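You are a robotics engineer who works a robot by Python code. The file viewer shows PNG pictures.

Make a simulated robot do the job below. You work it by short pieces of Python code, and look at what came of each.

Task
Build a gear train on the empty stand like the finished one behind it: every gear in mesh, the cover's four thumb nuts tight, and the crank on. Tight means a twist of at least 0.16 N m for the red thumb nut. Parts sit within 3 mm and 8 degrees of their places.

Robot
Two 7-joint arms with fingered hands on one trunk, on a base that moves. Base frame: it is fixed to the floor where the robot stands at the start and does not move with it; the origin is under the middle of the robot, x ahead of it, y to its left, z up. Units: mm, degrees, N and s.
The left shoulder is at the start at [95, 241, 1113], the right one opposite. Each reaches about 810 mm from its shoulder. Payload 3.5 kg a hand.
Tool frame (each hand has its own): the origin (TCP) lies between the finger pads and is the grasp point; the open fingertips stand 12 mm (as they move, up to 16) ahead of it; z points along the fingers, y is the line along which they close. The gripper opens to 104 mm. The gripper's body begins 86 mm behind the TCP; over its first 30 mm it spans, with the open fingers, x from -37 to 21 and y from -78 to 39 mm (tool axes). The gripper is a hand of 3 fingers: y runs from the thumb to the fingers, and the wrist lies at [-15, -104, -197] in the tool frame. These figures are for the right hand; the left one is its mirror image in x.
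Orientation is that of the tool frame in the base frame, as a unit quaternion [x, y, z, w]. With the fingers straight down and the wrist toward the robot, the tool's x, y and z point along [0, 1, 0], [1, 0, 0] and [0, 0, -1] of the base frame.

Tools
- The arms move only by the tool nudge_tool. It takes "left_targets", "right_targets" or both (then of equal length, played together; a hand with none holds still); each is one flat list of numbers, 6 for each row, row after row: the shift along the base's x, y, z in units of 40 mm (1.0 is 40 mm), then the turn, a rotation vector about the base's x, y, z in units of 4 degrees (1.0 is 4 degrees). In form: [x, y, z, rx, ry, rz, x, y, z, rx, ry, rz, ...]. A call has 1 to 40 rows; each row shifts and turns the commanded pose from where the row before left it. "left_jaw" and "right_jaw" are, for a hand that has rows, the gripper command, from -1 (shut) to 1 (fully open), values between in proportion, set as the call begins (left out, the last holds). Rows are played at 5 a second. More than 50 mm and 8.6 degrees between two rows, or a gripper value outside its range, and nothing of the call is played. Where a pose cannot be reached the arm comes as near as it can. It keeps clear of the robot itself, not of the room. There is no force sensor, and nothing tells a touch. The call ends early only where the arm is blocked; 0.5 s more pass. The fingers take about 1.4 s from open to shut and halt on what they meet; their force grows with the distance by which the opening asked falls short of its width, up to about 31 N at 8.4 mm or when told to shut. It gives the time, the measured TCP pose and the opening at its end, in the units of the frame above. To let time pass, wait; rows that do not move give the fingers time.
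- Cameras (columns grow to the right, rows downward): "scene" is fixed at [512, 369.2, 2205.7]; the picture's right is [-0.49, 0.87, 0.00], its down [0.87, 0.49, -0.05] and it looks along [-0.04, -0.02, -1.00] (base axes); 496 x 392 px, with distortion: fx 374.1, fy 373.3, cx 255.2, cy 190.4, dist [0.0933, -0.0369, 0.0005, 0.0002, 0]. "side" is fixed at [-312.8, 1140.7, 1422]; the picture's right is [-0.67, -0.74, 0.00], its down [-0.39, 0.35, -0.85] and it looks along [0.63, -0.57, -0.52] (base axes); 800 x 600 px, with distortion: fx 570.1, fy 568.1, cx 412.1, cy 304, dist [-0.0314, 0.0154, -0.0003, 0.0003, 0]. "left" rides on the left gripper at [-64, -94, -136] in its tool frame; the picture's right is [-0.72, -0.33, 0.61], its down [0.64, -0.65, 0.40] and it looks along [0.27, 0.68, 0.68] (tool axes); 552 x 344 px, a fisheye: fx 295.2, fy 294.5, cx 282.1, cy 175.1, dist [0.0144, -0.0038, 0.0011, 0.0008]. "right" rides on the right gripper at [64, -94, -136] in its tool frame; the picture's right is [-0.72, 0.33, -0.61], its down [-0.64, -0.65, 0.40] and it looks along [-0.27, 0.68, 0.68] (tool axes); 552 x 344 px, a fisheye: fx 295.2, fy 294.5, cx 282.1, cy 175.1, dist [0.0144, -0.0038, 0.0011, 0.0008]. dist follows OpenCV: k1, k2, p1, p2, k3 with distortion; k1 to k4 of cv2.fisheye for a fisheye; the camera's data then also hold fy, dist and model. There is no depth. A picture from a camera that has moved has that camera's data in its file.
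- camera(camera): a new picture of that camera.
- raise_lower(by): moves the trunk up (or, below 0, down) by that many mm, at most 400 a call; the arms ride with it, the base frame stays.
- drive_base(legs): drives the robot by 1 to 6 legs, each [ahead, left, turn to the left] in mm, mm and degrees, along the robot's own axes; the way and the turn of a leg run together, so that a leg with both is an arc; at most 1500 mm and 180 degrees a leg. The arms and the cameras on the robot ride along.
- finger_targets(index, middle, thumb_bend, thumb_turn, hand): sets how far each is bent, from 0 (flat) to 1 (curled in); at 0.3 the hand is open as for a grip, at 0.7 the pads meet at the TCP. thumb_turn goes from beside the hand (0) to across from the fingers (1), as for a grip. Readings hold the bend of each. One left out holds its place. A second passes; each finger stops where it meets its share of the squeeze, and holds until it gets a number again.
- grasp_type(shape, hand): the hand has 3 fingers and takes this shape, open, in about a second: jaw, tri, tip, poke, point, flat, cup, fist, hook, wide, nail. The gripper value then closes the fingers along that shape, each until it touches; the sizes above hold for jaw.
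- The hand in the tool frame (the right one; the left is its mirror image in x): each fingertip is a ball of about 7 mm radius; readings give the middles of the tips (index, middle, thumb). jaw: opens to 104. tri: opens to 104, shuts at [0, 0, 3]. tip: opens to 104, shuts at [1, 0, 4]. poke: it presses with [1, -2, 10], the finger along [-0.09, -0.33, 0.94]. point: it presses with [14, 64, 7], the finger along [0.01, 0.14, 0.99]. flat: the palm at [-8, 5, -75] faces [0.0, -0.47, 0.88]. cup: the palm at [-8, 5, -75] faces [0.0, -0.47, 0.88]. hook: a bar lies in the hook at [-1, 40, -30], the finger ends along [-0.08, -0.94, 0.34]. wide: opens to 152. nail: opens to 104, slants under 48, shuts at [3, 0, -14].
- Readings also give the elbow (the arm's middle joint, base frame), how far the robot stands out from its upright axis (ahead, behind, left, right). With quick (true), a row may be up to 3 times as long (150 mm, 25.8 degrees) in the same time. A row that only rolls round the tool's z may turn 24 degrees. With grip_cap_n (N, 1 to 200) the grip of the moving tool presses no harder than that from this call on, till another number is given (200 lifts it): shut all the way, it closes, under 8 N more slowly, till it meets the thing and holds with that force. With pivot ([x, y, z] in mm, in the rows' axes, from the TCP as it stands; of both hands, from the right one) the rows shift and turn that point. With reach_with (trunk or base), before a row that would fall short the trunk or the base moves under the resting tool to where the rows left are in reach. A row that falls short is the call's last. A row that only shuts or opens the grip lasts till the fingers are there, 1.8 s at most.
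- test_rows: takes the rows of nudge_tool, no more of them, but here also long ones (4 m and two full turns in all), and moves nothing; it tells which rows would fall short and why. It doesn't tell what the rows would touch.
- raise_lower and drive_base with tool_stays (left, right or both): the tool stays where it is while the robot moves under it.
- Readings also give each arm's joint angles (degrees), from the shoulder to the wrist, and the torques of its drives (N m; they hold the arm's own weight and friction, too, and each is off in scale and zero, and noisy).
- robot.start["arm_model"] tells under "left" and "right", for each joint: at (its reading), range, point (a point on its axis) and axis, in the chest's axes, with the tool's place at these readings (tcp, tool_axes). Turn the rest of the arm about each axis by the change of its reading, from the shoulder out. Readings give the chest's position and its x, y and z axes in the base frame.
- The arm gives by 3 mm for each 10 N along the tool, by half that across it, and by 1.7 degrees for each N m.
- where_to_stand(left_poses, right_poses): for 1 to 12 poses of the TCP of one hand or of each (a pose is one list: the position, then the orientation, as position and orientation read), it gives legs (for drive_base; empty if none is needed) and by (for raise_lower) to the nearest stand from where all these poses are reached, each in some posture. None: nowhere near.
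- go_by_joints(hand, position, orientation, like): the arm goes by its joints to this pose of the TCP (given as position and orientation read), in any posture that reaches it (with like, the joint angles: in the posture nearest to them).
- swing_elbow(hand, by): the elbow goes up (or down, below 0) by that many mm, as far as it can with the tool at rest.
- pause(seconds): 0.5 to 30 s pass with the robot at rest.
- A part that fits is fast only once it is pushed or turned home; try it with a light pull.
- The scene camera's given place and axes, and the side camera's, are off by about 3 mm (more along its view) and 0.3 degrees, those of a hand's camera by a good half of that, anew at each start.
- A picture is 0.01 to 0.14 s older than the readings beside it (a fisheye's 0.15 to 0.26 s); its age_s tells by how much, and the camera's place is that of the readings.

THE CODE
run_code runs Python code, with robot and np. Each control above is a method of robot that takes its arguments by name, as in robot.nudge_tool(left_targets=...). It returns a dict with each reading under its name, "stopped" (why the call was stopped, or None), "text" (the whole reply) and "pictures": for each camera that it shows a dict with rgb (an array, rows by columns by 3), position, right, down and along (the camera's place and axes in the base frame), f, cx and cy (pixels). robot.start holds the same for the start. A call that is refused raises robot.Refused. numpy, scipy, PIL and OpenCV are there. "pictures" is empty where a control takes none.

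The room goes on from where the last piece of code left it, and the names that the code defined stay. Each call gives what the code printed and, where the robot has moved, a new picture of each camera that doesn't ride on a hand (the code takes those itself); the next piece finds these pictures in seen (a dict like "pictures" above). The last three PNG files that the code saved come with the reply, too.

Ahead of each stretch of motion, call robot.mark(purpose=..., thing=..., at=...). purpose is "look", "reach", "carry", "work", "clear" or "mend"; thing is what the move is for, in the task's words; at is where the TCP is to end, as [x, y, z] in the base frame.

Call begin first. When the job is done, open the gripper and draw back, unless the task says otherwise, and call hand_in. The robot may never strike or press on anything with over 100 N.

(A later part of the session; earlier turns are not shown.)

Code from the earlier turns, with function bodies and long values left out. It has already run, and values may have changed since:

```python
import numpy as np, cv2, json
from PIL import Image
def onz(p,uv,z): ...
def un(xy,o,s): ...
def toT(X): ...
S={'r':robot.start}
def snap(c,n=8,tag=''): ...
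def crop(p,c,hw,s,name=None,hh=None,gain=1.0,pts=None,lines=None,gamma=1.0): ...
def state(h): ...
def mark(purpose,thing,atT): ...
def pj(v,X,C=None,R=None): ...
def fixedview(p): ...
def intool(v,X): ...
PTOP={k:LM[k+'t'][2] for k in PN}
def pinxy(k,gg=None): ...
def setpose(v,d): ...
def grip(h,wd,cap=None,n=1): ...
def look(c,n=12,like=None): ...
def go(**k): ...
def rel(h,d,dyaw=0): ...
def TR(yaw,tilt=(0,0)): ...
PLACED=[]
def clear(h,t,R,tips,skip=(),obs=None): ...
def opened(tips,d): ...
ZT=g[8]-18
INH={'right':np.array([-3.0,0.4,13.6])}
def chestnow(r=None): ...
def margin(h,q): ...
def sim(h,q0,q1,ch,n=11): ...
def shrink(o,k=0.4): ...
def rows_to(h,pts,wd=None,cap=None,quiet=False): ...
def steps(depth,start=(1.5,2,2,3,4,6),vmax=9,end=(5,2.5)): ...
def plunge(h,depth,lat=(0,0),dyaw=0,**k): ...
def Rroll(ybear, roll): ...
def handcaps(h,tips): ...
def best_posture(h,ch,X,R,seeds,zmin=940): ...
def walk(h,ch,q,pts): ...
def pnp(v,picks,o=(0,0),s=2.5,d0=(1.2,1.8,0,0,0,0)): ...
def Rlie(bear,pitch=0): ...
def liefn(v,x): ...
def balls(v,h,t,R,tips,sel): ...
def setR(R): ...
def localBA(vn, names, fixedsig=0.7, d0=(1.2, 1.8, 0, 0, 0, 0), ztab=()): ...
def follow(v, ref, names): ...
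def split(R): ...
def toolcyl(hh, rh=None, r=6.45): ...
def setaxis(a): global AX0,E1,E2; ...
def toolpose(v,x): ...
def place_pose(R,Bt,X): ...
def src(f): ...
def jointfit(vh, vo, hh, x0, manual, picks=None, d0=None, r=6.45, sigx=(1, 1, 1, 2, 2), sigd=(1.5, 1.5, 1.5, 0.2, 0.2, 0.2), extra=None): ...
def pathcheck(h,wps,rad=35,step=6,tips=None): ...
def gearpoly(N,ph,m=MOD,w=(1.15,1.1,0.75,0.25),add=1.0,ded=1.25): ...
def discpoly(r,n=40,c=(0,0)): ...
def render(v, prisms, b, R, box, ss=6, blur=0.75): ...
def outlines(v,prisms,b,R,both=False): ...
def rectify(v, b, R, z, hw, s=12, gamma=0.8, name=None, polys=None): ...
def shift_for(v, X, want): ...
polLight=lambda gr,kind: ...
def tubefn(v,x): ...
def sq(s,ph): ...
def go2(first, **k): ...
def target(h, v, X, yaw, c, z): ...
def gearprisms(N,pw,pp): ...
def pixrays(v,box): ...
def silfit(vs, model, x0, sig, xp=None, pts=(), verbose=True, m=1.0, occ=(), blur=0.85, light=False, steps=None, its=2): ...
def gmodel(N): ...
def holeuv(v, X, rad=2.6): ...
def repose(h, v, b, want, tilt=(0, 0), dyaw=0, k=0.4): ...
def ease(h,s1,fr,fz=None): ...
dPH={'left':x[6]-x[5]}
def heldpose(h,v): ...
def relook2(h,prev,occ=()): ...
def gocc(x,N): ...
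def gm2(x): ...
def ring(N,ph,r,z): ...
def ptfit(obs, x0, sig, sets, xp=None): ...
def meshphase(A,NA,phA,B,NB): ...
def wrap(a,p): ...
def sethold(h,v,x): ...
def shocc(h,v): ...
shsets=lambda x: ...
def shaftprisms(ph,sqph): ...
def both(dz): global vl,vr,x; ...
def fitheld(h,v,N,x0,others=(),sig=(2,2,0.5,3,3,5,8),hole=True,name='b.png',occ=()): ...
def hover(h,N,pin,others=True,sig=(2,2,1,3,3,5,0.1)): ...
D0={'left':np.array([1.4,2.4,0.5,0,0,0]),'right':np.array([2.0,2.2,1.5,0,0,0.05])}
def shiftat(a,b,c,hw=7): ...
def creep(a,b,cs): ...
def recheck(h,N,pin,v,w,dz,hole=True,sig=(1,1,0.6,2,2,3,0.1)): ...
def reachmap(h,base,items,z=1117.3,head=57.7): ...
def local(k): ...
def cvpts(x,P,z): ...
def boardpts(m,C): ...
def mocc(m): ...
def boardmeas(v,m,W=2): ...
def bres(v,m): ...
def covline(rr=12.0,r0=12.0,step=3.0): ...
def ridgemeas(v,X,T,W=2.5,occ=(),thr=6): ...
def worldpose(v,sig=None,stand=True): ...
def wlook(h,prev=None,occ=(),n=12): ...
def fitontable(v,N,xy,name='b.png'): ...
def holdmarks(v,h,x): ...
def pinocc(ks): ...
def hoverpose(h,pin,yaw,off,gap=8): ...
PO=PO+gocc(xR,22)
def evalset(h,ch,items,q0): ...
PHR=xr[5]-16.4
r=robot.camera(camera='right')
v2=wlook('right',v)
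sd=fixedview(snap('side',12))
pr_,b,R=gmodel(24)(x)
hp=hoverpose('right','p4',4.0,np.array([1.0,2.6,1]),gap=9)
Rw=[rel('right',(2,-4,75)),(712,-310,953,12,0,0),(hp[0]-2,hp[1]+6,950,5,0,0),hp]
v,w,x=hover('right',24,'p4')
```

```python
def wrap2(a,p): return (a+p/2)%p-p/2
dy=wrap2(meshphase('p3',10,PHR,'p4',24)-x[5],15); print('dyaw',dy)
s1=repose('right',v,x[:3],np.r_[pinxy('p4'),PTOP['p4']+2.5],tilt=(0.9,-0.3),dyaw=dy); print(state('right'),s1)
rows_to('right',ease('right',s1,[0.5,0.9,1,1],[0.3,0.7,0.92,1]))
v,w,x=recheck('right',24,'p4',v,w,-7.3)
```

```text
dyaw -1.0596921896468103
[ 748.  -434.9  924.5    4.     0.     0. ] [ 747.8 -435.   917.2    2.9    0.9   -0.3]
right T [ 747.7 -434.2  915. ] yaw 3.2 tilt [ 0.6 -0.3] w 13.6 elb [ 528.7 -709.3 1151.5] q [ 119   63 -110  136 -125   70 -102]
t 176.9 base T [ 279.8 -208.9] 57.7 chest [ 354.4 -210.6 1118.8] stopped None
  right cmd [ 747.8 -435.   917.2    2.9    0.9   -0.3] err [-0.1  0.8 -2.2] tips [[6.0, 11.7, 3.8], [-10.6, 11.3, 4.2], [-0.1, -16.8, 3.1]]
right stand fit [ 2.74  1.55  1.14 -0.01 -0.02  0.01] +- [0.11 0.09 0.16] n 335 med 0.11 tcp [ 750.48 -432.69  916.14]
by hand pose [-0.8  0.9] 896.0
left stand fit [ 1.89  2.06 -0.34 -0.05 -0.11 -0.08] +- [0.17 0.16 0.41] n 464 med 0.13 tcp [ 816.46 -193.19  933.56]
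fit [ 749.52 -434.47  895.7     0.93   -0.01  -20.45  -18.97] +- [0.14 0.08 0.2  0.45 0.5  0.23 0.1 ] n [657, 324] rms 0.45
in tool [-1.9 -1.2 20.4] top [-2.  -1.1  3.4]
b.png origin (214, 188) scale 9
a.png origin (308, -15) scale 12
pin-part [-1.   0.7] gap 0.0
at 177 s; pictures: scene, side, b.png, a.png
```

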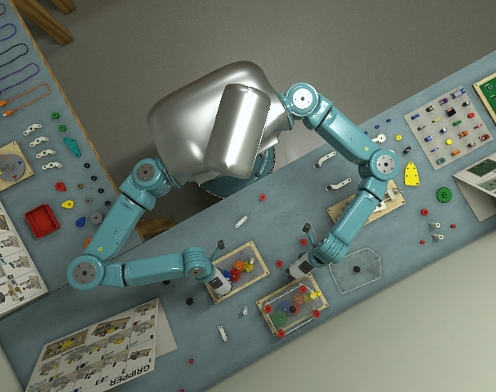

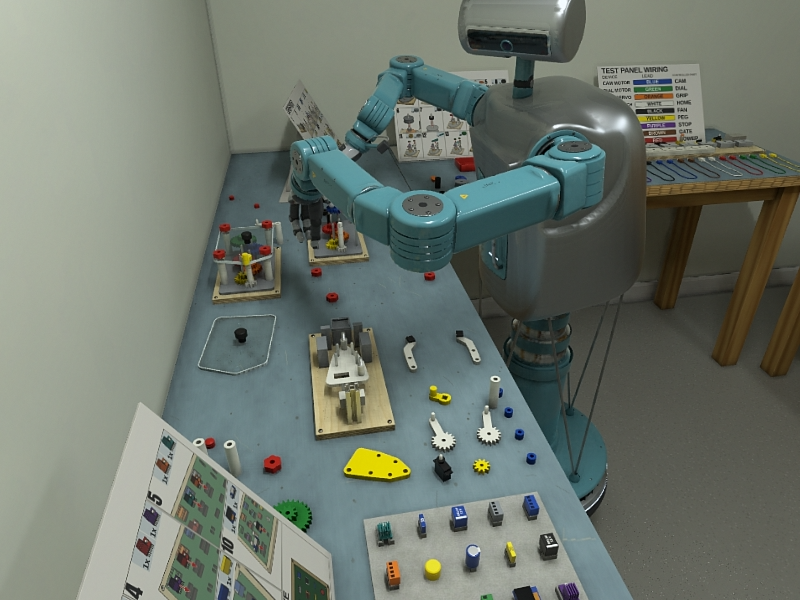

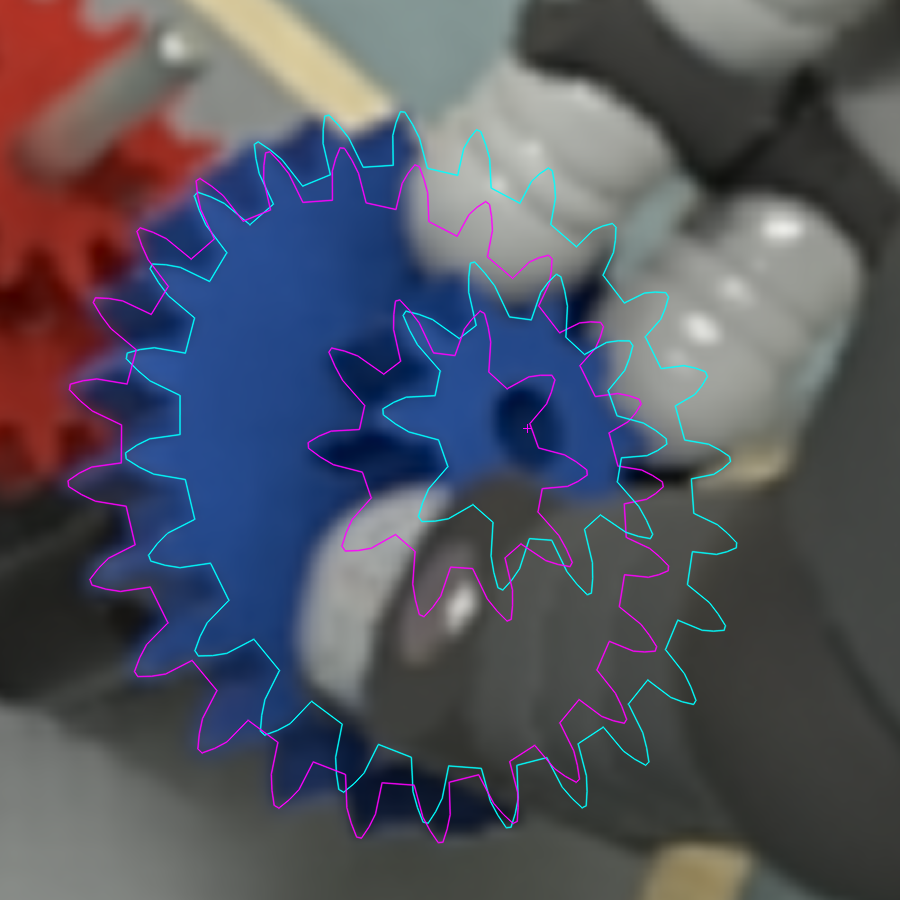

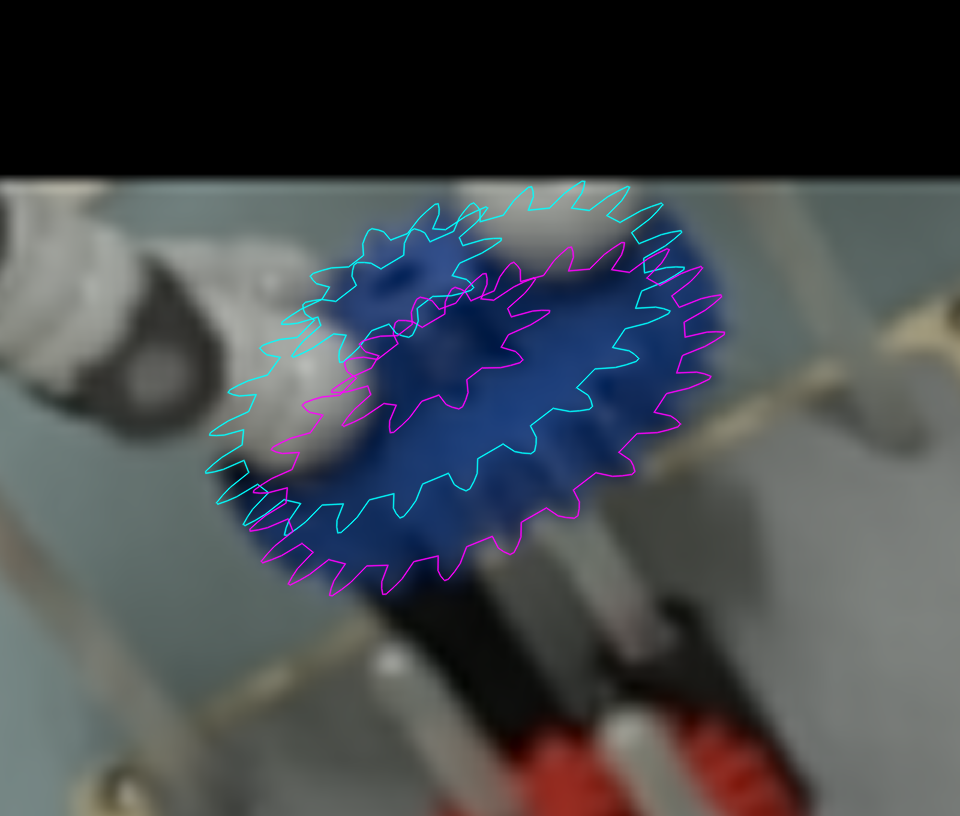

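```python
s0=state('right'); o=shrink(pinxy('p4')-x[:2])
rows_to('right',[s0+[o[0],o[1],-z,0,0,0] for z in (0,0.6,1.6,3,5,7,8.5)])
v,w,x=recheck('right',24,'p4',v,w,-8.5)
```

```text
right T [ 747.  -435.4  906.5] yaw 3.1 tilt [ 0.7 -0.2] w 13.9 elb [ 528.1 -709.8 1148.5] q [ 118   63 -110  136 -126   69 -101]
t 178.6 base T [ 279.8 -208.9] 57.7 chest [ 354.4 -210.7 1118.8] stopped None
  right cmd [ 747.1 -434.5  908.7    2.9    0.9   -0.3] err [-0.2 -0.9 -2.2] tips [[6.0, 11.7, 3.8], [-10.6, 11.3, 4.2], [-0.1, -16.8, 3.1]]
right stand fit [ 2.81  2.93  2.04 -0.08 -0.15  0.11] +- [0.1  0.09 0.17] n 329 med 0.12 tcp [ 749.77 -432.51  908.54]
by hand pose [-0.3  0.5] 888.1
left stand fit [ 1.85  2.23 -0.17 -0.03 -0.07 -0.04] +- [0.18 0.16 0.41] n 459 med 0.13 tcp [ 816.48 -193.09  933.63]
fit [ 748.88 -434.08  887.77    2.08    1.52  -20.99  -18.97] +- [0.11 0.08 0.15 0.4  0.43 0.21 0.1 ] n [701, 398] rms 0.49
in tool [-1.7 -1.1 20.7] top [-2.2 -0.6  3.8]
b.png origin (213, 188) scale 9
a.png origin (312, -10) scale 12
pin-part [-0.4  0.3] gap -7.9
at 179 s; pictures: scene, side, b.png, a.png
```

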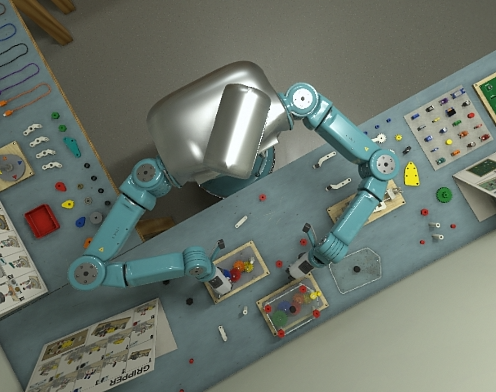

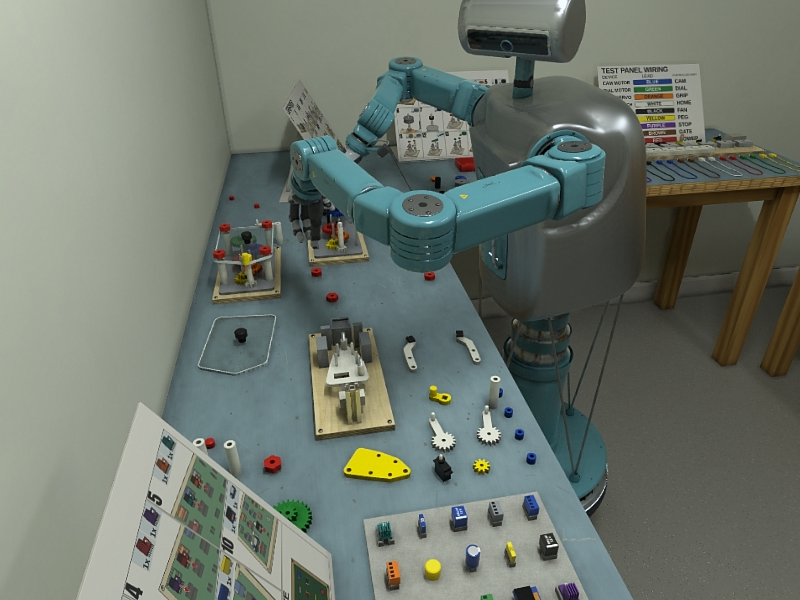

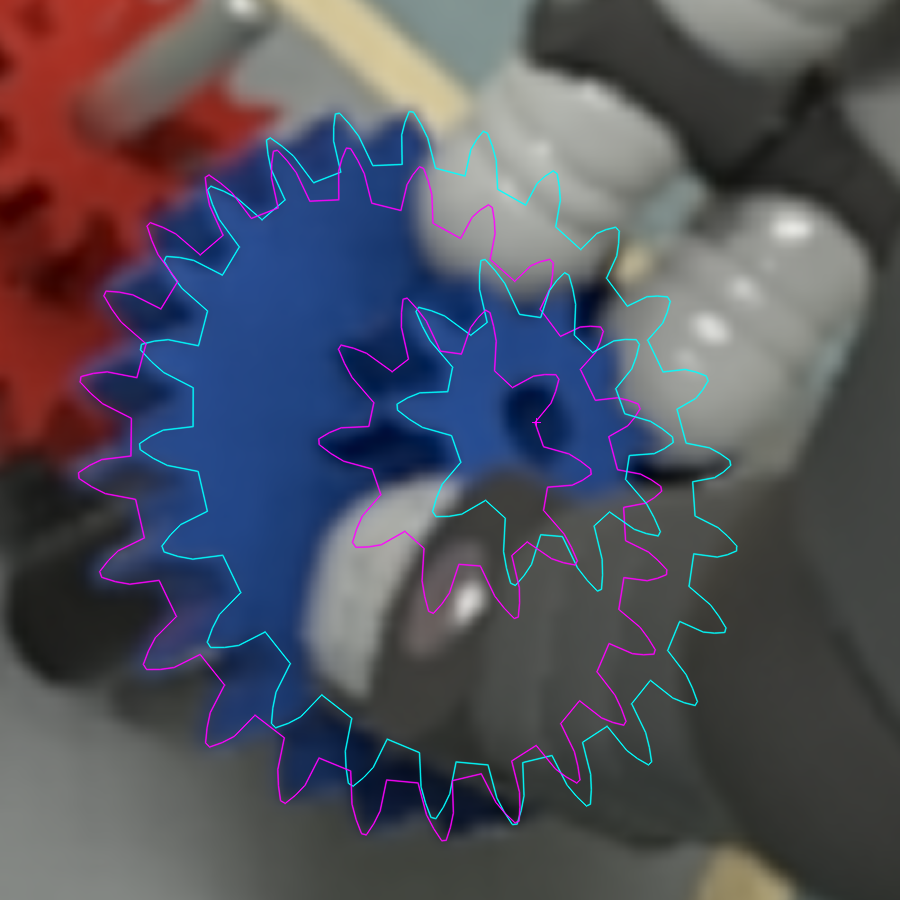

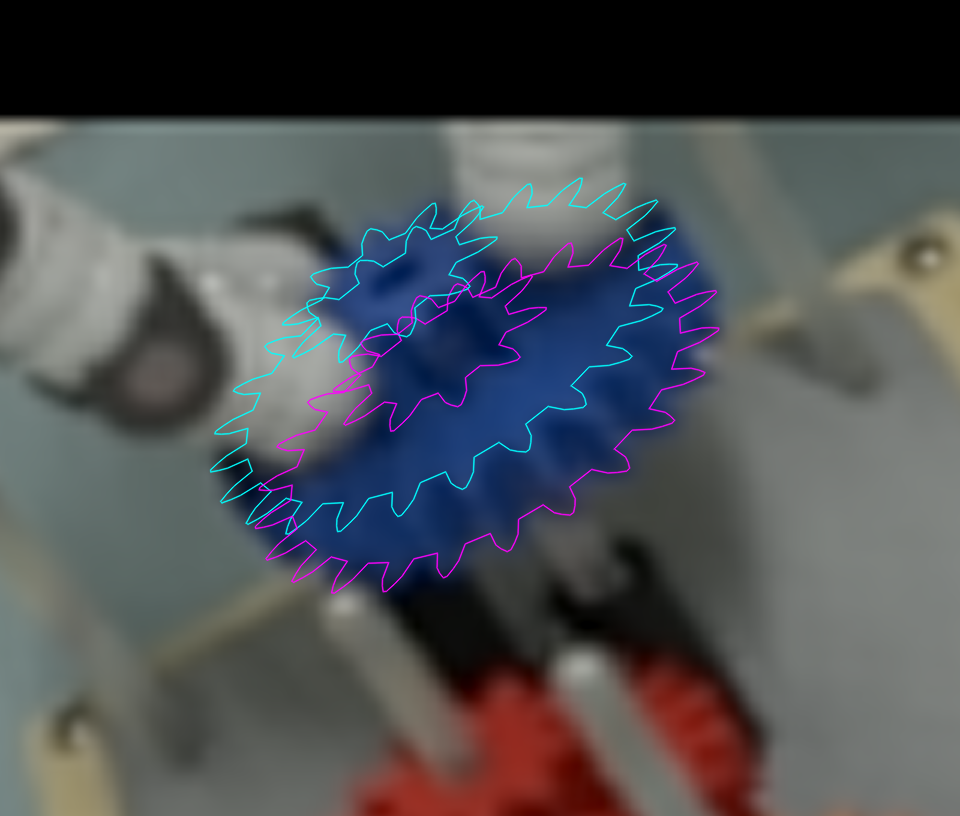

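```python
s1=repose('right',v,x[:3],np.r_[pinxy('p4'),866.8],tilt=(-1.2,-0.9),dyaw=wrap2(meshphase('p3',10,PHR,'p4',24)-x[5],15)); print(state('right'),s1)
T_=S['r']['right_fingertips']; t1=v['t']+s1[:3]-state('right')[:3]
print([clear('right',t1+[0,0,dz],TR(s1[3]),TT,skip=('p4',)) for dz in (10,0) for TT in (T_,opened(T_,11))])
rows_to('right',ease('right',s1,[0.3,0.6,0.9,1,1,1,1,1],[0.12,0.32,0.52,0.66,0.77,0.87,0.95,1]))
v,w,x=recheck('right',24,'p4',v,w,-21,hole=False)
```

```text
[ 747.1 -434.5  908.7    2.9    0.9   -0.3] [ 746.6 -434.   887.7    2.8   -0.3   -1.2]
[(11.4, 'p3'), (11.2, 'p3'), (8.9, 'p3'), (10.1, 'p3')]
right T [ 747.7 -435.5  887. ] yaw 2.8 tilt [-0.3 -1.3] w 13.9 elb [ 537.6 -706.3 1139.3] q [ 114   62 -112  137 -133   70  -98]
t 180.5 base T [ 279.8 -208.9] 57.7 chest [ 354.4 -210.7 1118.8] stopped None
  right cmd [ 746.6 -434.   887.7    2.8   -0.3   -1.2] err [ 1.1 -1.5 -0.7] tips [[6.0, 11.7, 3.8], [-10.6, 11.3, 4.2], [-0.1, -16.8, 3.1]]
right stand fit [1.58 3.56 0.13 0.12 0.06 0.01] +- [0.07 0.07 0.16] n 292 med 0.08 tcp [ 749.26 -431.89  887.13]
by hand pose [-0.2 -0.1] 866.4
left stand fit [ 1.86  2.15 -0.12 -0.03 -0.1  -0.07] +- [0.17 0.16 0.41] n 454 med 0.12 tcp [ 816.49 -193.18  933.68]
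fit [ 748.5  -433.6   866.66    0.96    0.99  -21.71  -19.44] +- [0.12 0.09 0.17 0.49 0.5  0.22 0.1 ] n [735, 429] rms 0.65
in tool [-1.6 -1.3 20.5] top [-2.  -0.6  3.5]
b.png origin (213, 188) scale 9
a.png origin (320, 2) scale 12
pin-part [ 0.  -0.2] gap -29.0
at 181 s; pictures: scene, side, b.png, a.png
```

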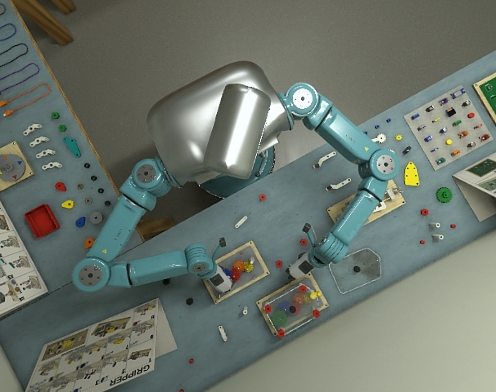

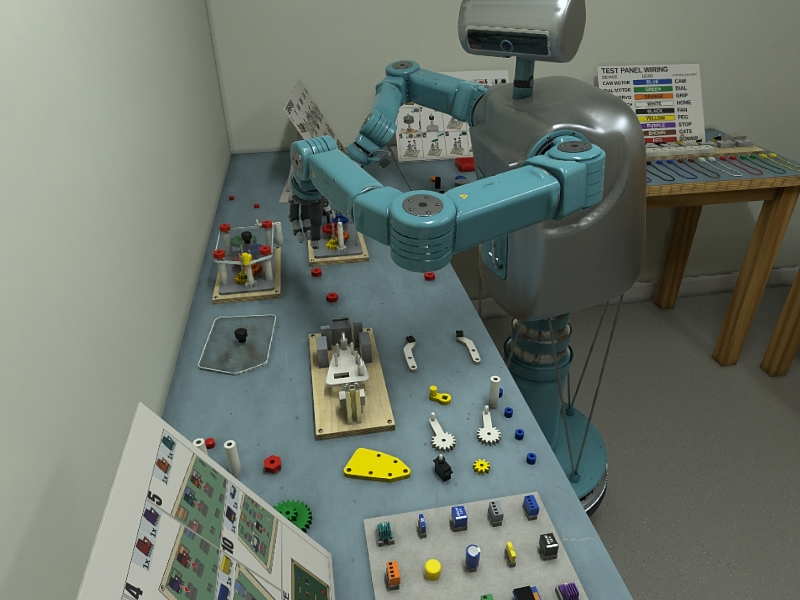

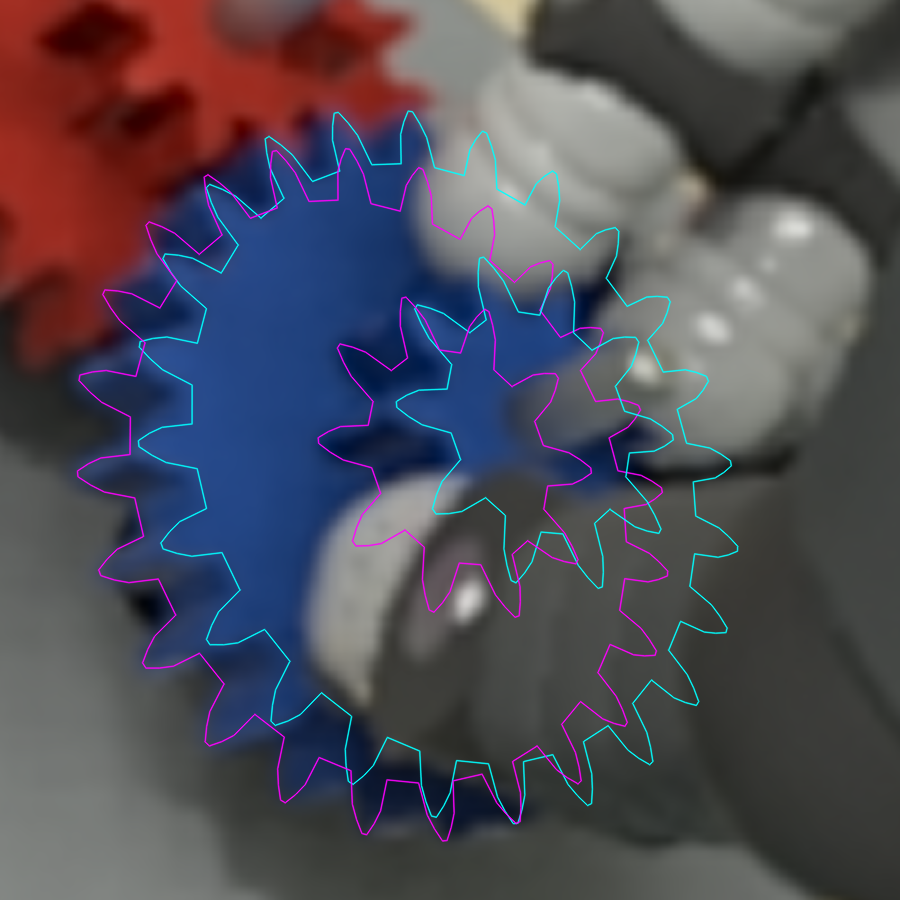

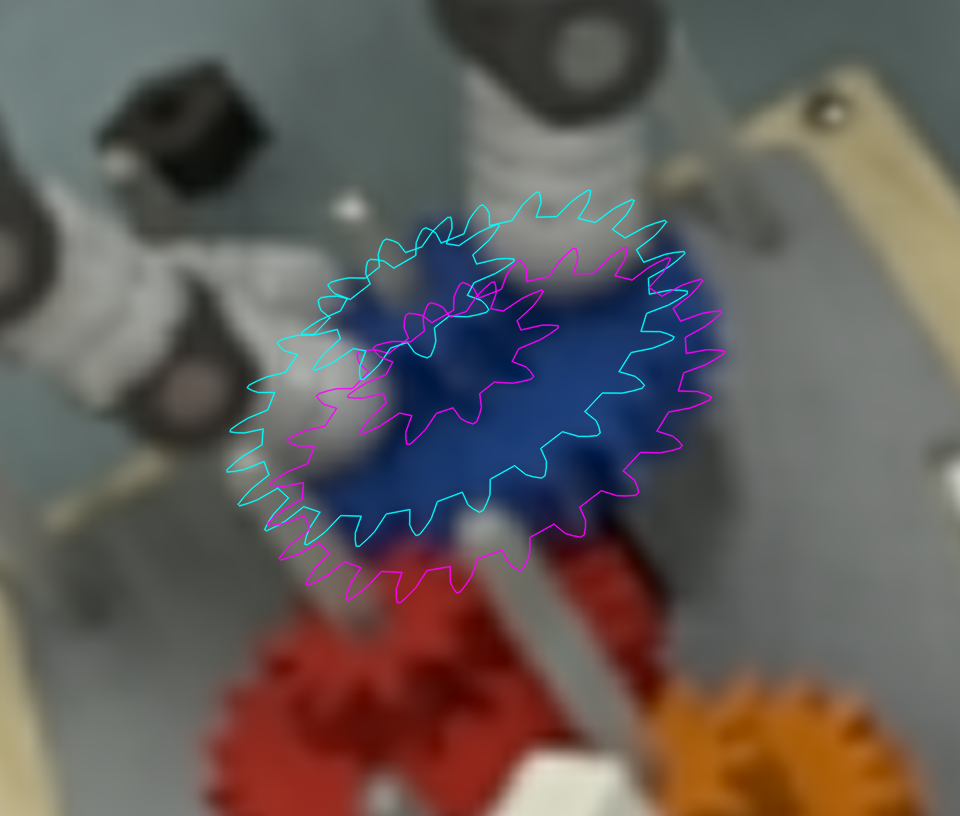

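```python
sc=fixedview(snap('scene',16)); sd=fixedview(snap('side',16))
crop(sc['p'],(450,205),46,11,'a.png',gamma=0.8)
crop(sd['p'],(230,480),130,4,'b.png',hh=110,gamma=0.8)
print(pj(sc,[866,397,828]),pj(sd,[866,397,828]))
```

```text
a.png origin (404, 159) scale 11
b.png origin (100, 370) scale 4
[[443.8 194.6]] [[288.4 516.2]]
at 181 s; pictures: a.png, b.png
```

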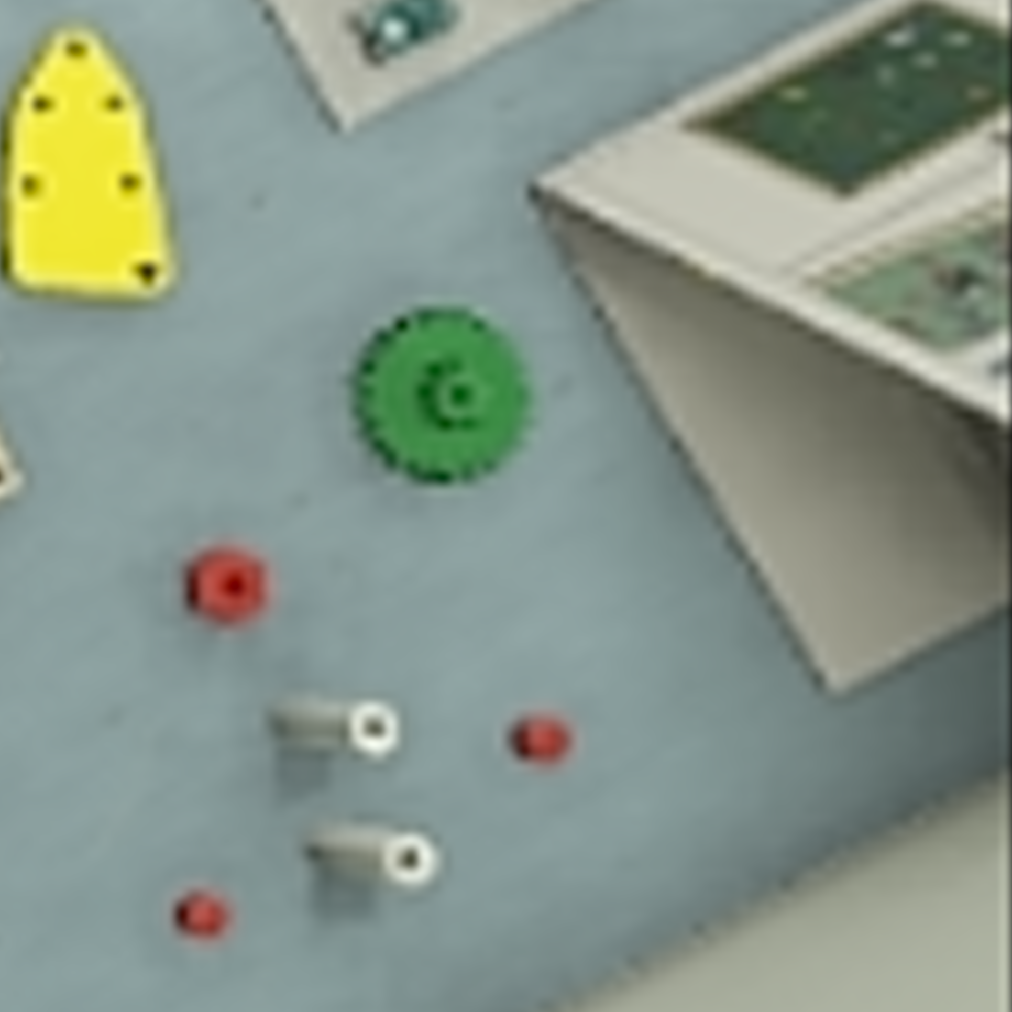

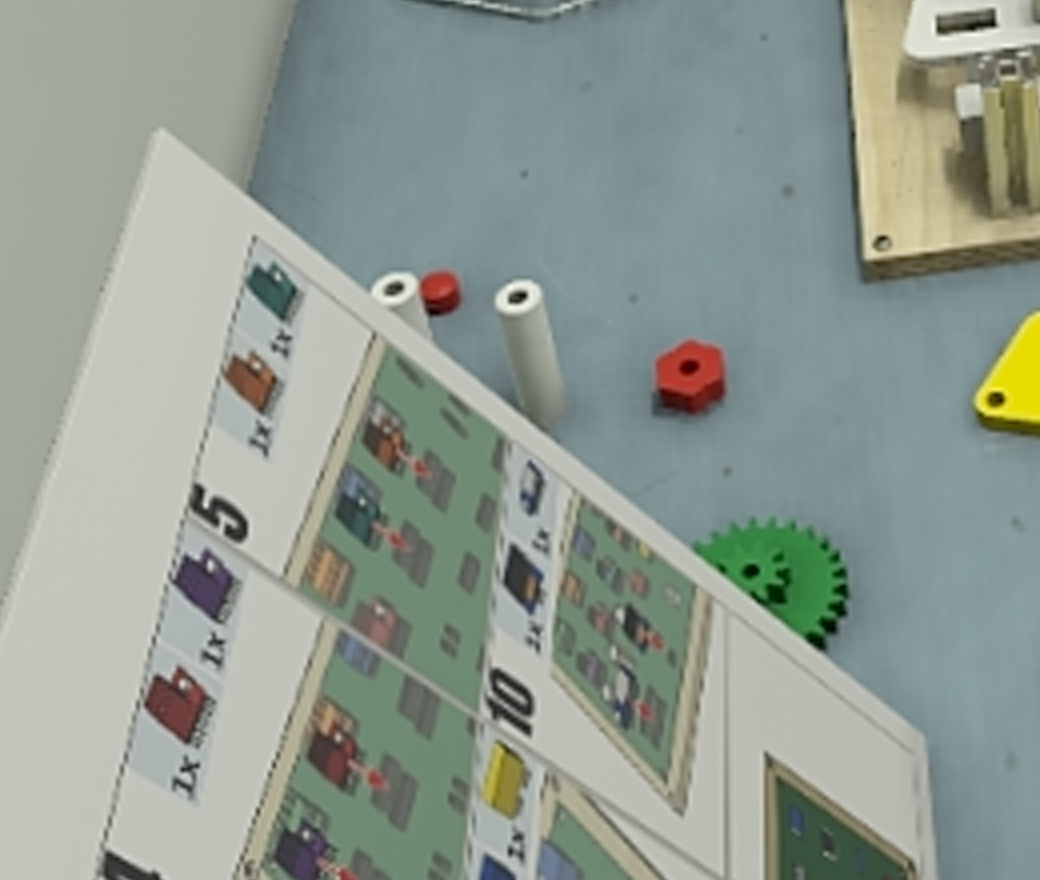

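```python
A0=onz(sc,un((530,190),(404,159),11),ZT); A1=onz(sc,un((835,695),(404,159),11),ZT); print(A0,A1, onz(sd,un((922,735),(100,370),4),ZT))
# top corner: ray of side camera meets the plane of that edge
for z in (1000,1030,1060,1085): print(onz(sd,un((160,128),(100,370),4),z))
print('green hole',onz(sc,un((458,394),(404,159),11),ZT+17),onz(sd,un((751,570),(100,370),4),ZT+17))
print('nutD',onz(sc,un((234,584),(404,159),11),ZT+12),onz(sd,un((690,367),(100,370),4),ZT+12))
print('C',onz(sc,un((373,727),(404,159),11),ZT+55),onz(sd,un((518,297),(100,370),4),ZT+55))
print('D',onz(sc,un((409,859),(404,159),11),ZT+55),onz(sd,un((396,289),(100,370),4),ZT+55))
print(chestnow()[0], toT(chestnow()[0]))
for yaw in (-10,0,10,20,35,50):
    Lw=[(820,-50,945,-50+yaw*0.3,0,0),(850,300,940,yaw-10,0,0),(864,394,890,yaw,0,0),(864,394,839,yaw,0,0)]
    print(yaw); go(L=Lw,rad=30,test=True)
```

```text
[820.7 458.9 819.7] [1010.5  462.8  819.7] [817.9 452.2 819.7]
[1010.9  353.5 1000. ]
[ 995.7  390.7 1030. ]
[ 980.4  427.9 1060. ]
[ 967.8  458.9 1085. ]
green hole [865.6 397.8 836.7] [866.3 397.6 836.7]
nutD [888.1 306.8 831.7] [888.2 304.7 831.7]
C [937.9 305.6 874.7] [938.4 305.8 874.7]
D [979.1 294.9 874.7] [978.8 295.3 874.7]
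[ 367.5  187.  1118.8] [ 354.4 -210.7 1118.8]
-10
18 rows: every row is in reach
left fingertips at the last pose, as now bent (base frame): [[147.0, 952.0, 833.0], [135.0, 963.0, 833.0], [116.0, 926.0, 834.0]]
0
18 rows: every row is in reach
left fingertips at the last pose, as now bent (base frame): [[145.0, 955.0, 833.0], [131.0, 964.0, 833.0], [118.0, 924.0, 834.0]]
10
18 rows: every row is in reach
left fingertips at the last pose, as now bent (base frame): [[142.0, 957.0, 833.0], [127.0, 964.0, 833.0], [122.0, 922.0, 834.0]]
20
18 rows: every row is in reach
left fingertips at the last pose, as now bent (base frame): [[139.0, 959.0, 833.0], [123.0, 963.0, 833.0], [125.0, 921.0, 834.0]]
35
18 rows: every row is in reach
left fingertips at the last pose, as now bent (base frame): [[134.0, 961.0, 833.0], [117.0, 961.0, 833.0], [130.0, 921.0, 834.0]]
50
19 rows: every row is in reach
left fingertips at the last pose, as now bent (base frame): [[129.0, 962.0, 834.0], [113.0, 957.0, 834.0], [135.0, 922.0, 835.0]]
at 181 s; pictures: scene, side
```

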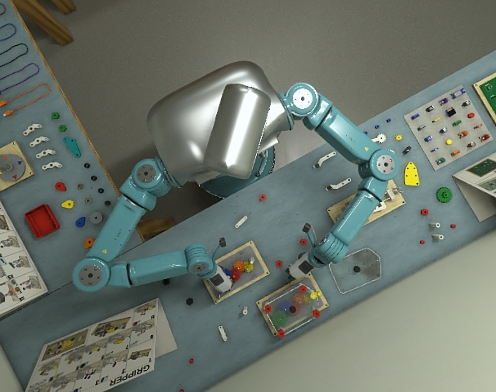

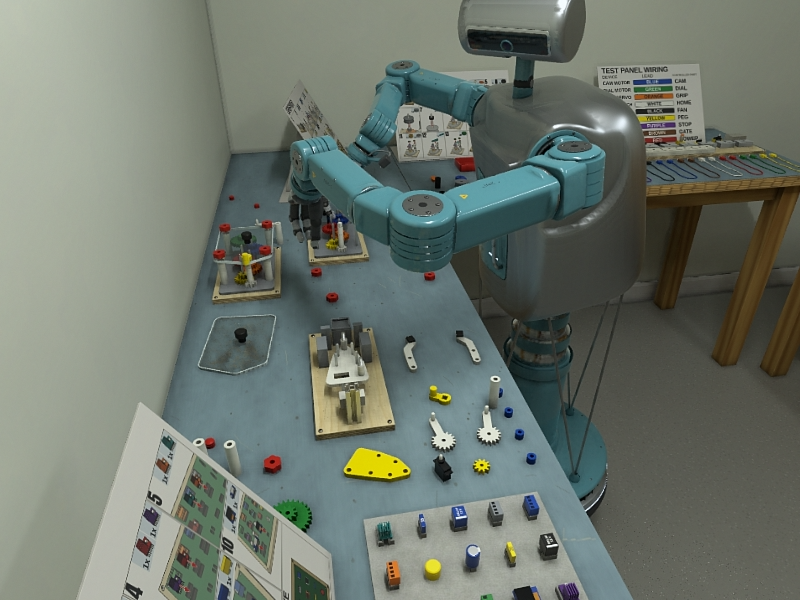

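```python
GXY=np.array([866.2,397.6])
rectify(sd,np.r_[onz(sd,un((751,570),(100,370),4),ZT+17)[:2],ZT],np.eye(3),17,20,s=20,name='a.png',polys=[gearpoly(10,0)])
im=sd['p']['img'].sum(2).astype(np.float32); a=np.radians(np.arange(-170,-170+36*6,1.5))+np.radians(-60); X=onz(sd,un((751,570),(100,370),4),ZT+17)
for r_ in (9,10):
    P=np.c_[X[0]+r_*np.cos(a),X[1]+r_*np.sin(a),np.full(len(a),ZT+17)]; uv=pj(sd,P).astype(np.float32); f=cv2.remap(im,uv[:,:1],uv[:,1:],cv2.INTER_LINEAR).ravel(); print(np.degrees(np.angle(((f-f.mean())*np.exp(10j*a)).sum()))/10)
```

```text
3.116203226185129
3.440135999637513
at 181 s; pictures: a.png
```

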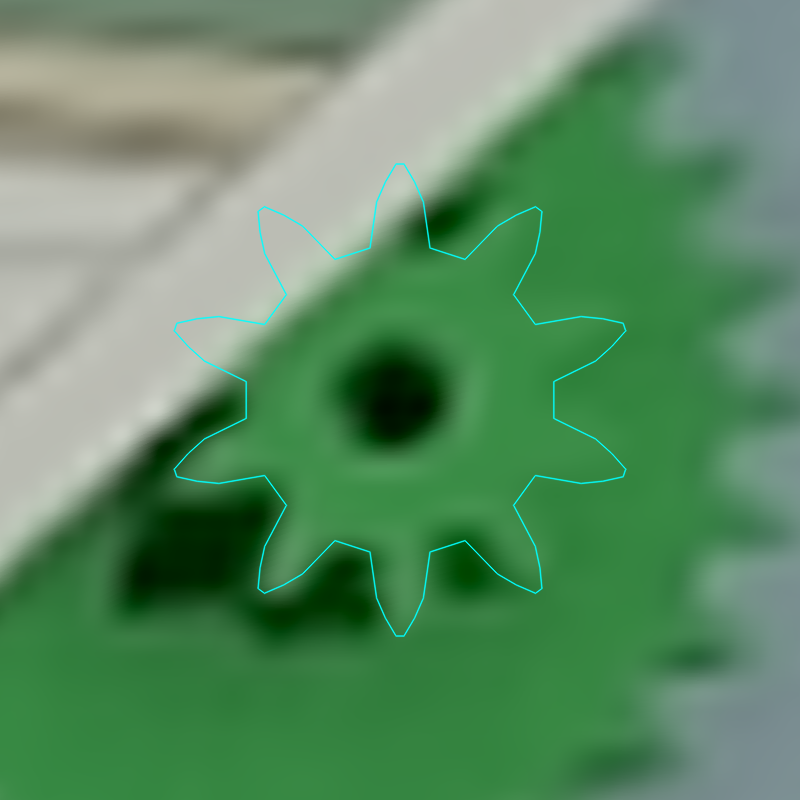

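```python
mark('clear','blue gear',(743,-619,951))
grip('right',25.5)
PO.append((np.r_[pinxy('p4'),868.7],np.r_[pinxy('p4'),869.7],28)); PLACED.append((np.r_[pinxy('p4'),869.],np.r_[pinxy('p4'),870.],12,'p4'))
Rw=[rel('right',(0,0,55)),(745,-520,953,8,0,0),(743,-619,951,11,0,0)]
Lw=[(820,-50,945,-45,0,0),(850,300,940,6,0,0),(863.3,394,895,16.5,0,0),(863.3,394,862,16.5,0,0)]
go(L=Lw,R=Rw,rad=15,test=True)
pathcheck('right',Rw,rad=15,step=5)
```

```text
right T [ 747.6 -435.5  887.1] yaw 2.8 tilt [-0.3 -1.3] w 24.9 elb [ 537.6 -706.3 1139.3] q [ 114   62 -112  137 -133   70  -98]
t 181.8 base T [ 279.8 -208.9] 57.7 chest [ 354.4 -210.7 1118.8] stopped None
tips [[6.6, 19.6, 4.1], [-10.5, 18.9, 4.6], [0.4, -21.2, 2.7]] bend [0.6, 0.61, 0.6, 1.0]
17 rows: every row is in reach
left fingertips at the last pose, as now bent (base frame): [[140.0, 958.0, 857.0], [124.0, 962.0, 857.0], [123.0, 921.0, 858.0]]
right fingertips at the last pose, as now bent (base frame): [[921.0, 317.0, 946.0], [938.0, 310.0, 946.0], [913.0, 277.0, 947.0]]
right [ 747. -434.  888.    3.   -0.   -1.] q [ 115   62 -112  137 -132   69  -98] e 0.0 elbow [ 535. -707. 1140.] (4.1, 'p4')
right [ 746. -488.  949.    6.   -0.   -0.] q [ 125   75 -108  135 -114   67 -121] e 0.0 elbow [ 471. -736. 1147.] (36.4, 's4')
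right [ 744. -593.  952.   10.    0.    0.] q [ 127   91 -107  124 -102   62 -154] e 0.0 elbow [ 396. -753. 1116.] (108.4, 's3')
right [ 743. -614.  951.   11.    0.    0.] q [ 127   93 -107  121  -99   62 -160] e 0.0 elbow [ 387. -754. 1112.] (125.9, 's3')
worst (12.4, 'p4', array([ 747., -434.,  909.,    3.,   -0.,   -1.]))
at 182 s; pictures: scene, side
```

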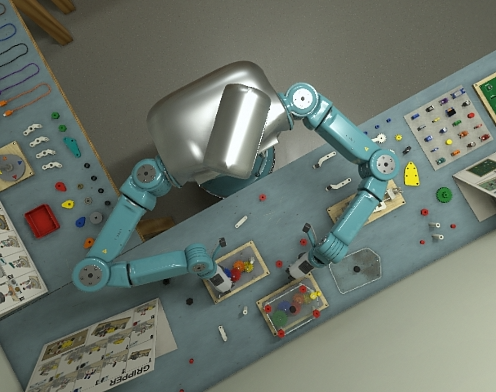

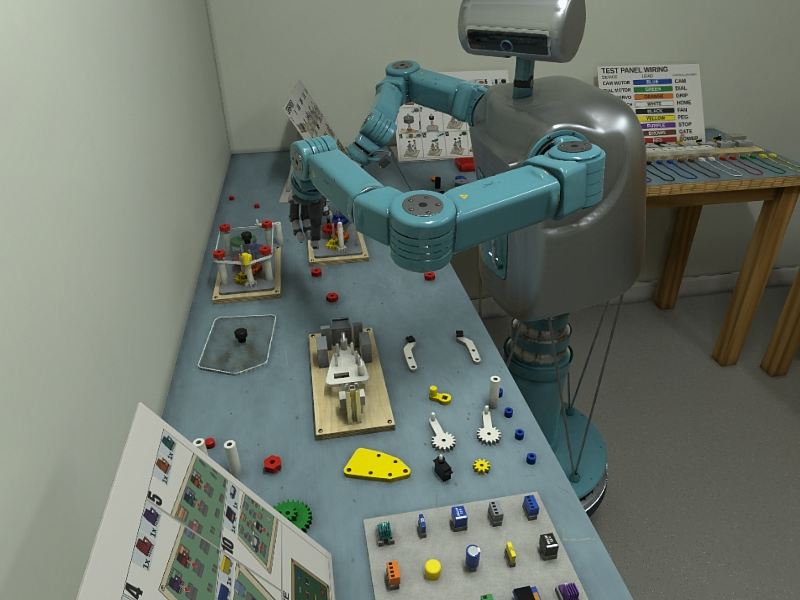

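```python
mark('reach','green gear',(864,396,839.3))
go(L=Lw,R=Rw,rad=15,ra=3)
vr=wlook('right')
oc=pinocc(['p4','p5','p2','p3'])+[(np.r_[pinxy('p5'),838],np.r_[pinxy('p5'),873.7],6.5)]
xbl=silfit([vr],gmodel(24),np.r_[pinxy('p4'),864.7,0,0,-21.7,-18.7],[0.4,0.4,2,0.5,0.5,4,0.1],occ=oc)
pr_,b,R=gmodel(24)(np.r_[xbl[:6],xbl[5]+3]); crop(vr['p'],pj(vr,b)[0],60,8,'a.png',hh=55,gamma=0.8,lines=outlines(vr,pr_,b,R,True))
v=look('left'); setpose(v,D0['left'])
xg=fitontable(v,26,GXY)
Image.fromarray(v['p']['rgb']).save('c.png')
```

```text
left T [862.4 394.4 860.1] yaw 16.3 tilt [-0.  -0.3] w 23.9 elb [ 487.6  309.6 1084.7] q [ 84  73 -76  64  81 -48  10]
right T [ 743.6 -618.6  951.9] yaw 11.0 tilt [-0.4  0.1] w 25.1 elb [ 383.9 -755.1 1108.8] q [ 124   93 -104  121  -99   62 -161]
t 185.9 base T [ 279.8 -208.9] 57.7 chest [ 354.6 -210.7 1118.3] stopped None
  left cmd [863.3 394.  862.   16.5   0.    0. ] err [-0.9  0.4 -1.9] tips [[-6.1, 19.7, 4.5], [10.8, 19.6, 4.1], [-0.3, -20.0, 2.9]]
  right cmd [ 743. -619.  951.   11.    0.    0.] err [0.6 0.4 0.9] tips [[7.6, 19.7, 4.3], [-10.5, 18.9, 4.6], [0.4, -21.2, 2.7]]
  > left joints allow a turn about the tool's z of: [40.0, -90.0]
  > right joints allow a turn about the tool's z of: [340.0, 0.0]
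right world fit [ 2.09  1.75 -1.32  0.21 -0.04  0.02] +- [0.16 0.11 0.37] n 425 116 0 tcp [ 745.69 -616.82  950.58]
fit [ 748.77 -433.28  864.34    0.19    0.2   -19.07  -18.7 ] +- [0.16 0.2  0.31 0.34 0.34 0.22 0.1 ] n [887] rms 0.42
a.png origin (21, 35) scale 8
hole at [868.2 397.9 836.7]
phases by brightness [-5.   4.3]
fit [868.07 396.5  819.71  -0.01  -0.03  -6.27   4.29] +- [0.06 0.06 0.05 0.05 0.05 0.13 0.1 ] n [1135] rms 0.50
in tool [-1.5  3.9 40.9]
b.png origin (266, 188) scale 9
at 186 s; pictures: scene, side, a.png, b.png, c.png
```

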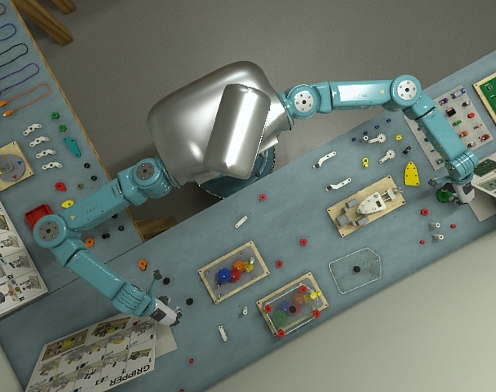

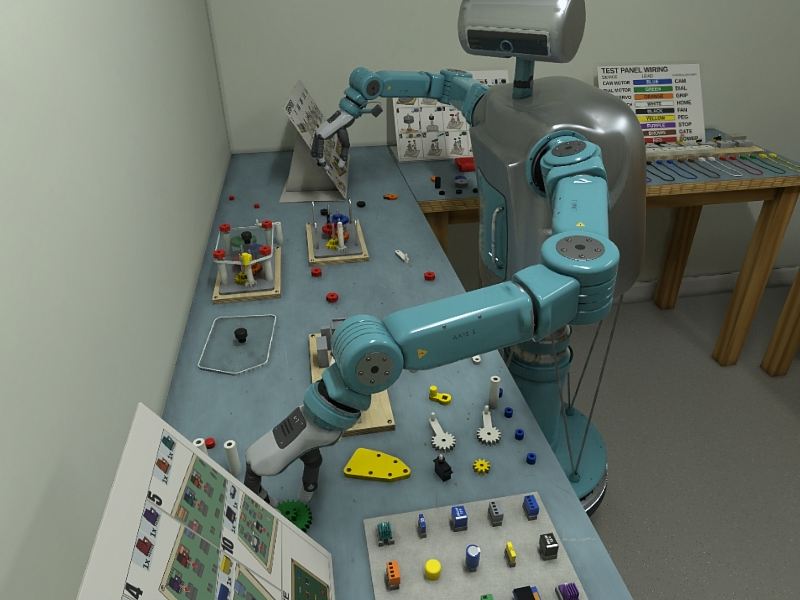

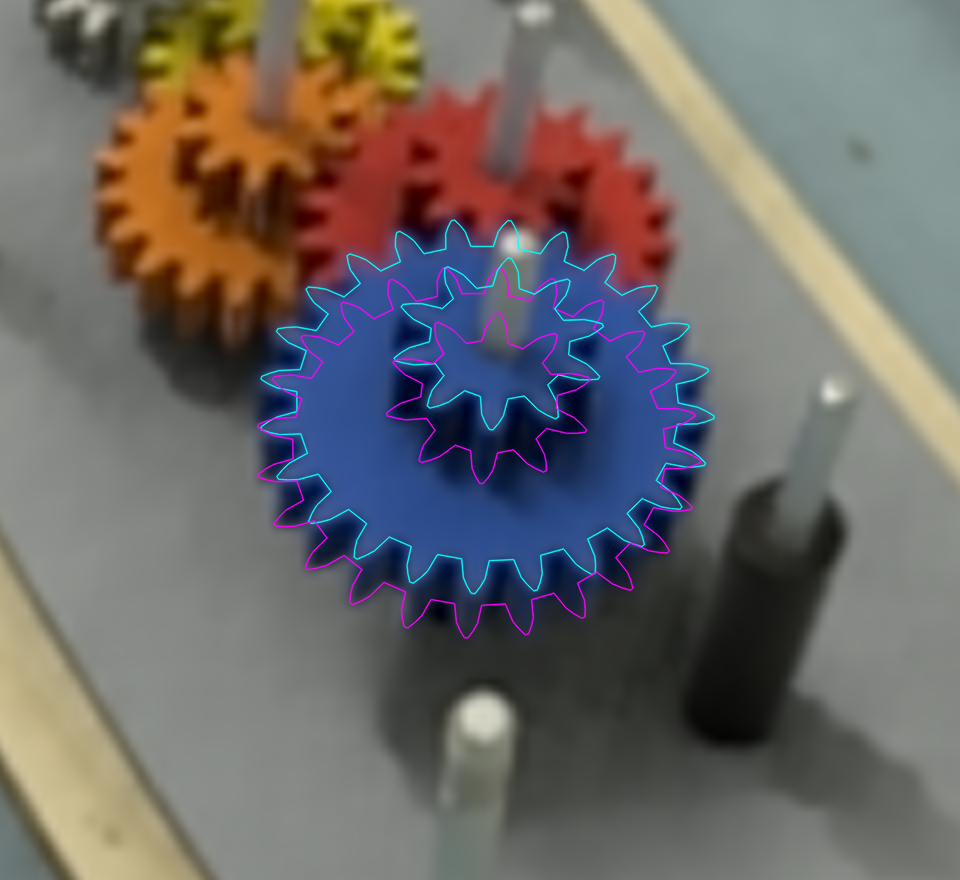

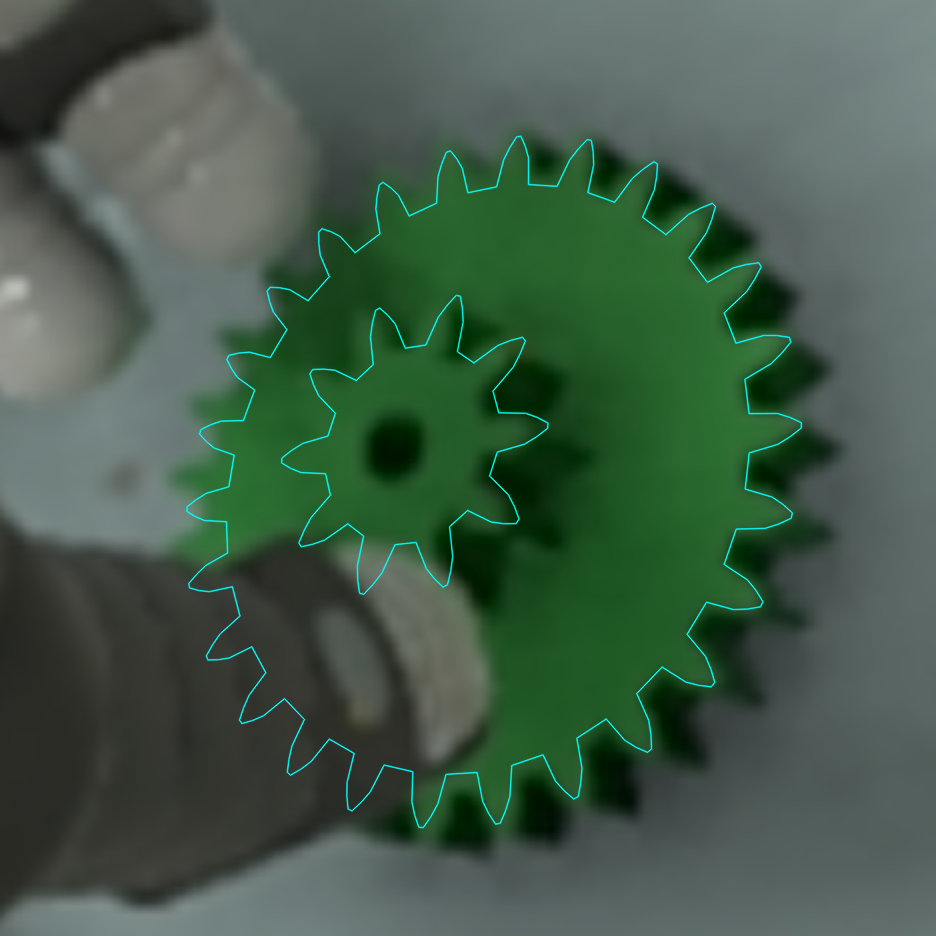

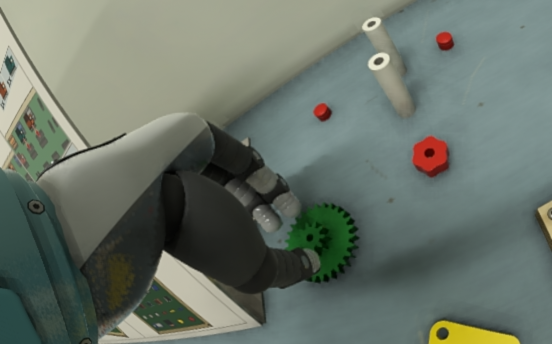

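```python
o=(266,188); sc_=9
obs=[(v,o,sc_,'top',[(172,478),(191,407),(221,333),(265,272),(172,548),(503,136),(575,138),(645,161)]),
     (v,o,sc_,'bot',[(833,368),(843,448),(835,533),(808,625),(765,702),(708,766),(637,815),(566,843),(492,852),(798,295)]),
     (v,o,sc_,'hole',[(394,447)]*3)]
sets=lambda x:{'top':ring(26,x[5],28,8),'bot':ring(26,x[5],28,0),'hole':np.array([[0,0,17.]])}
xg=ptfit(obs,np.r_[868.2,397.9,ZT,0,0,-5.],[3,3,3,0.1,0.1,4],sets)
xg=np.r_[xg,4.3]; pr_,b,R=gmodel(26)(xg); print(intool(v,b)); crop(v['p'],pj(v,b+[0,0,8])[0],52,9,'b.png',gamma=0.7,lines=outlines(v,pr_,b,R,True))
VG=v
crop(v['p'],(410,95),80,6,'c.png',hh=85)
rectify(vr,np.r_[xbl[:2],864.4],np.eye(3),17,16,s=22,name='a.png',gamma=0.6,polys=[gearpoly(10,xbl[5]+3)])
```

```text
fit [867.28 396.4  821.01  -0.02  -0.01  -4.67] +- [0.26 0.29 0.6  0.1  0.1  0.26] res [ 1.4 -2.1 -0.3  2.2 -0.7  2.1 -1.   1.8  0.5 -1.8  0.2  0.1  0.1  0.  -0.1 -0.2 -0.3 -0.6  0.1 -0.3  0.3  0.1  0.3 -0.4 -0.1 -0.  -0.5  0.3 -0.6  0.2 -1.1
  0.2 -1.2 -0.1  0.  -0.6  0.9  0.2  0.9  0.2  0.9  0.2]
[-1.4  3.1 39.6]
b.png origin (265, 189) scale 9
c.png origin (330, 10) scale 6
at 186 s; pictures: b.png, c.png, a.png
```

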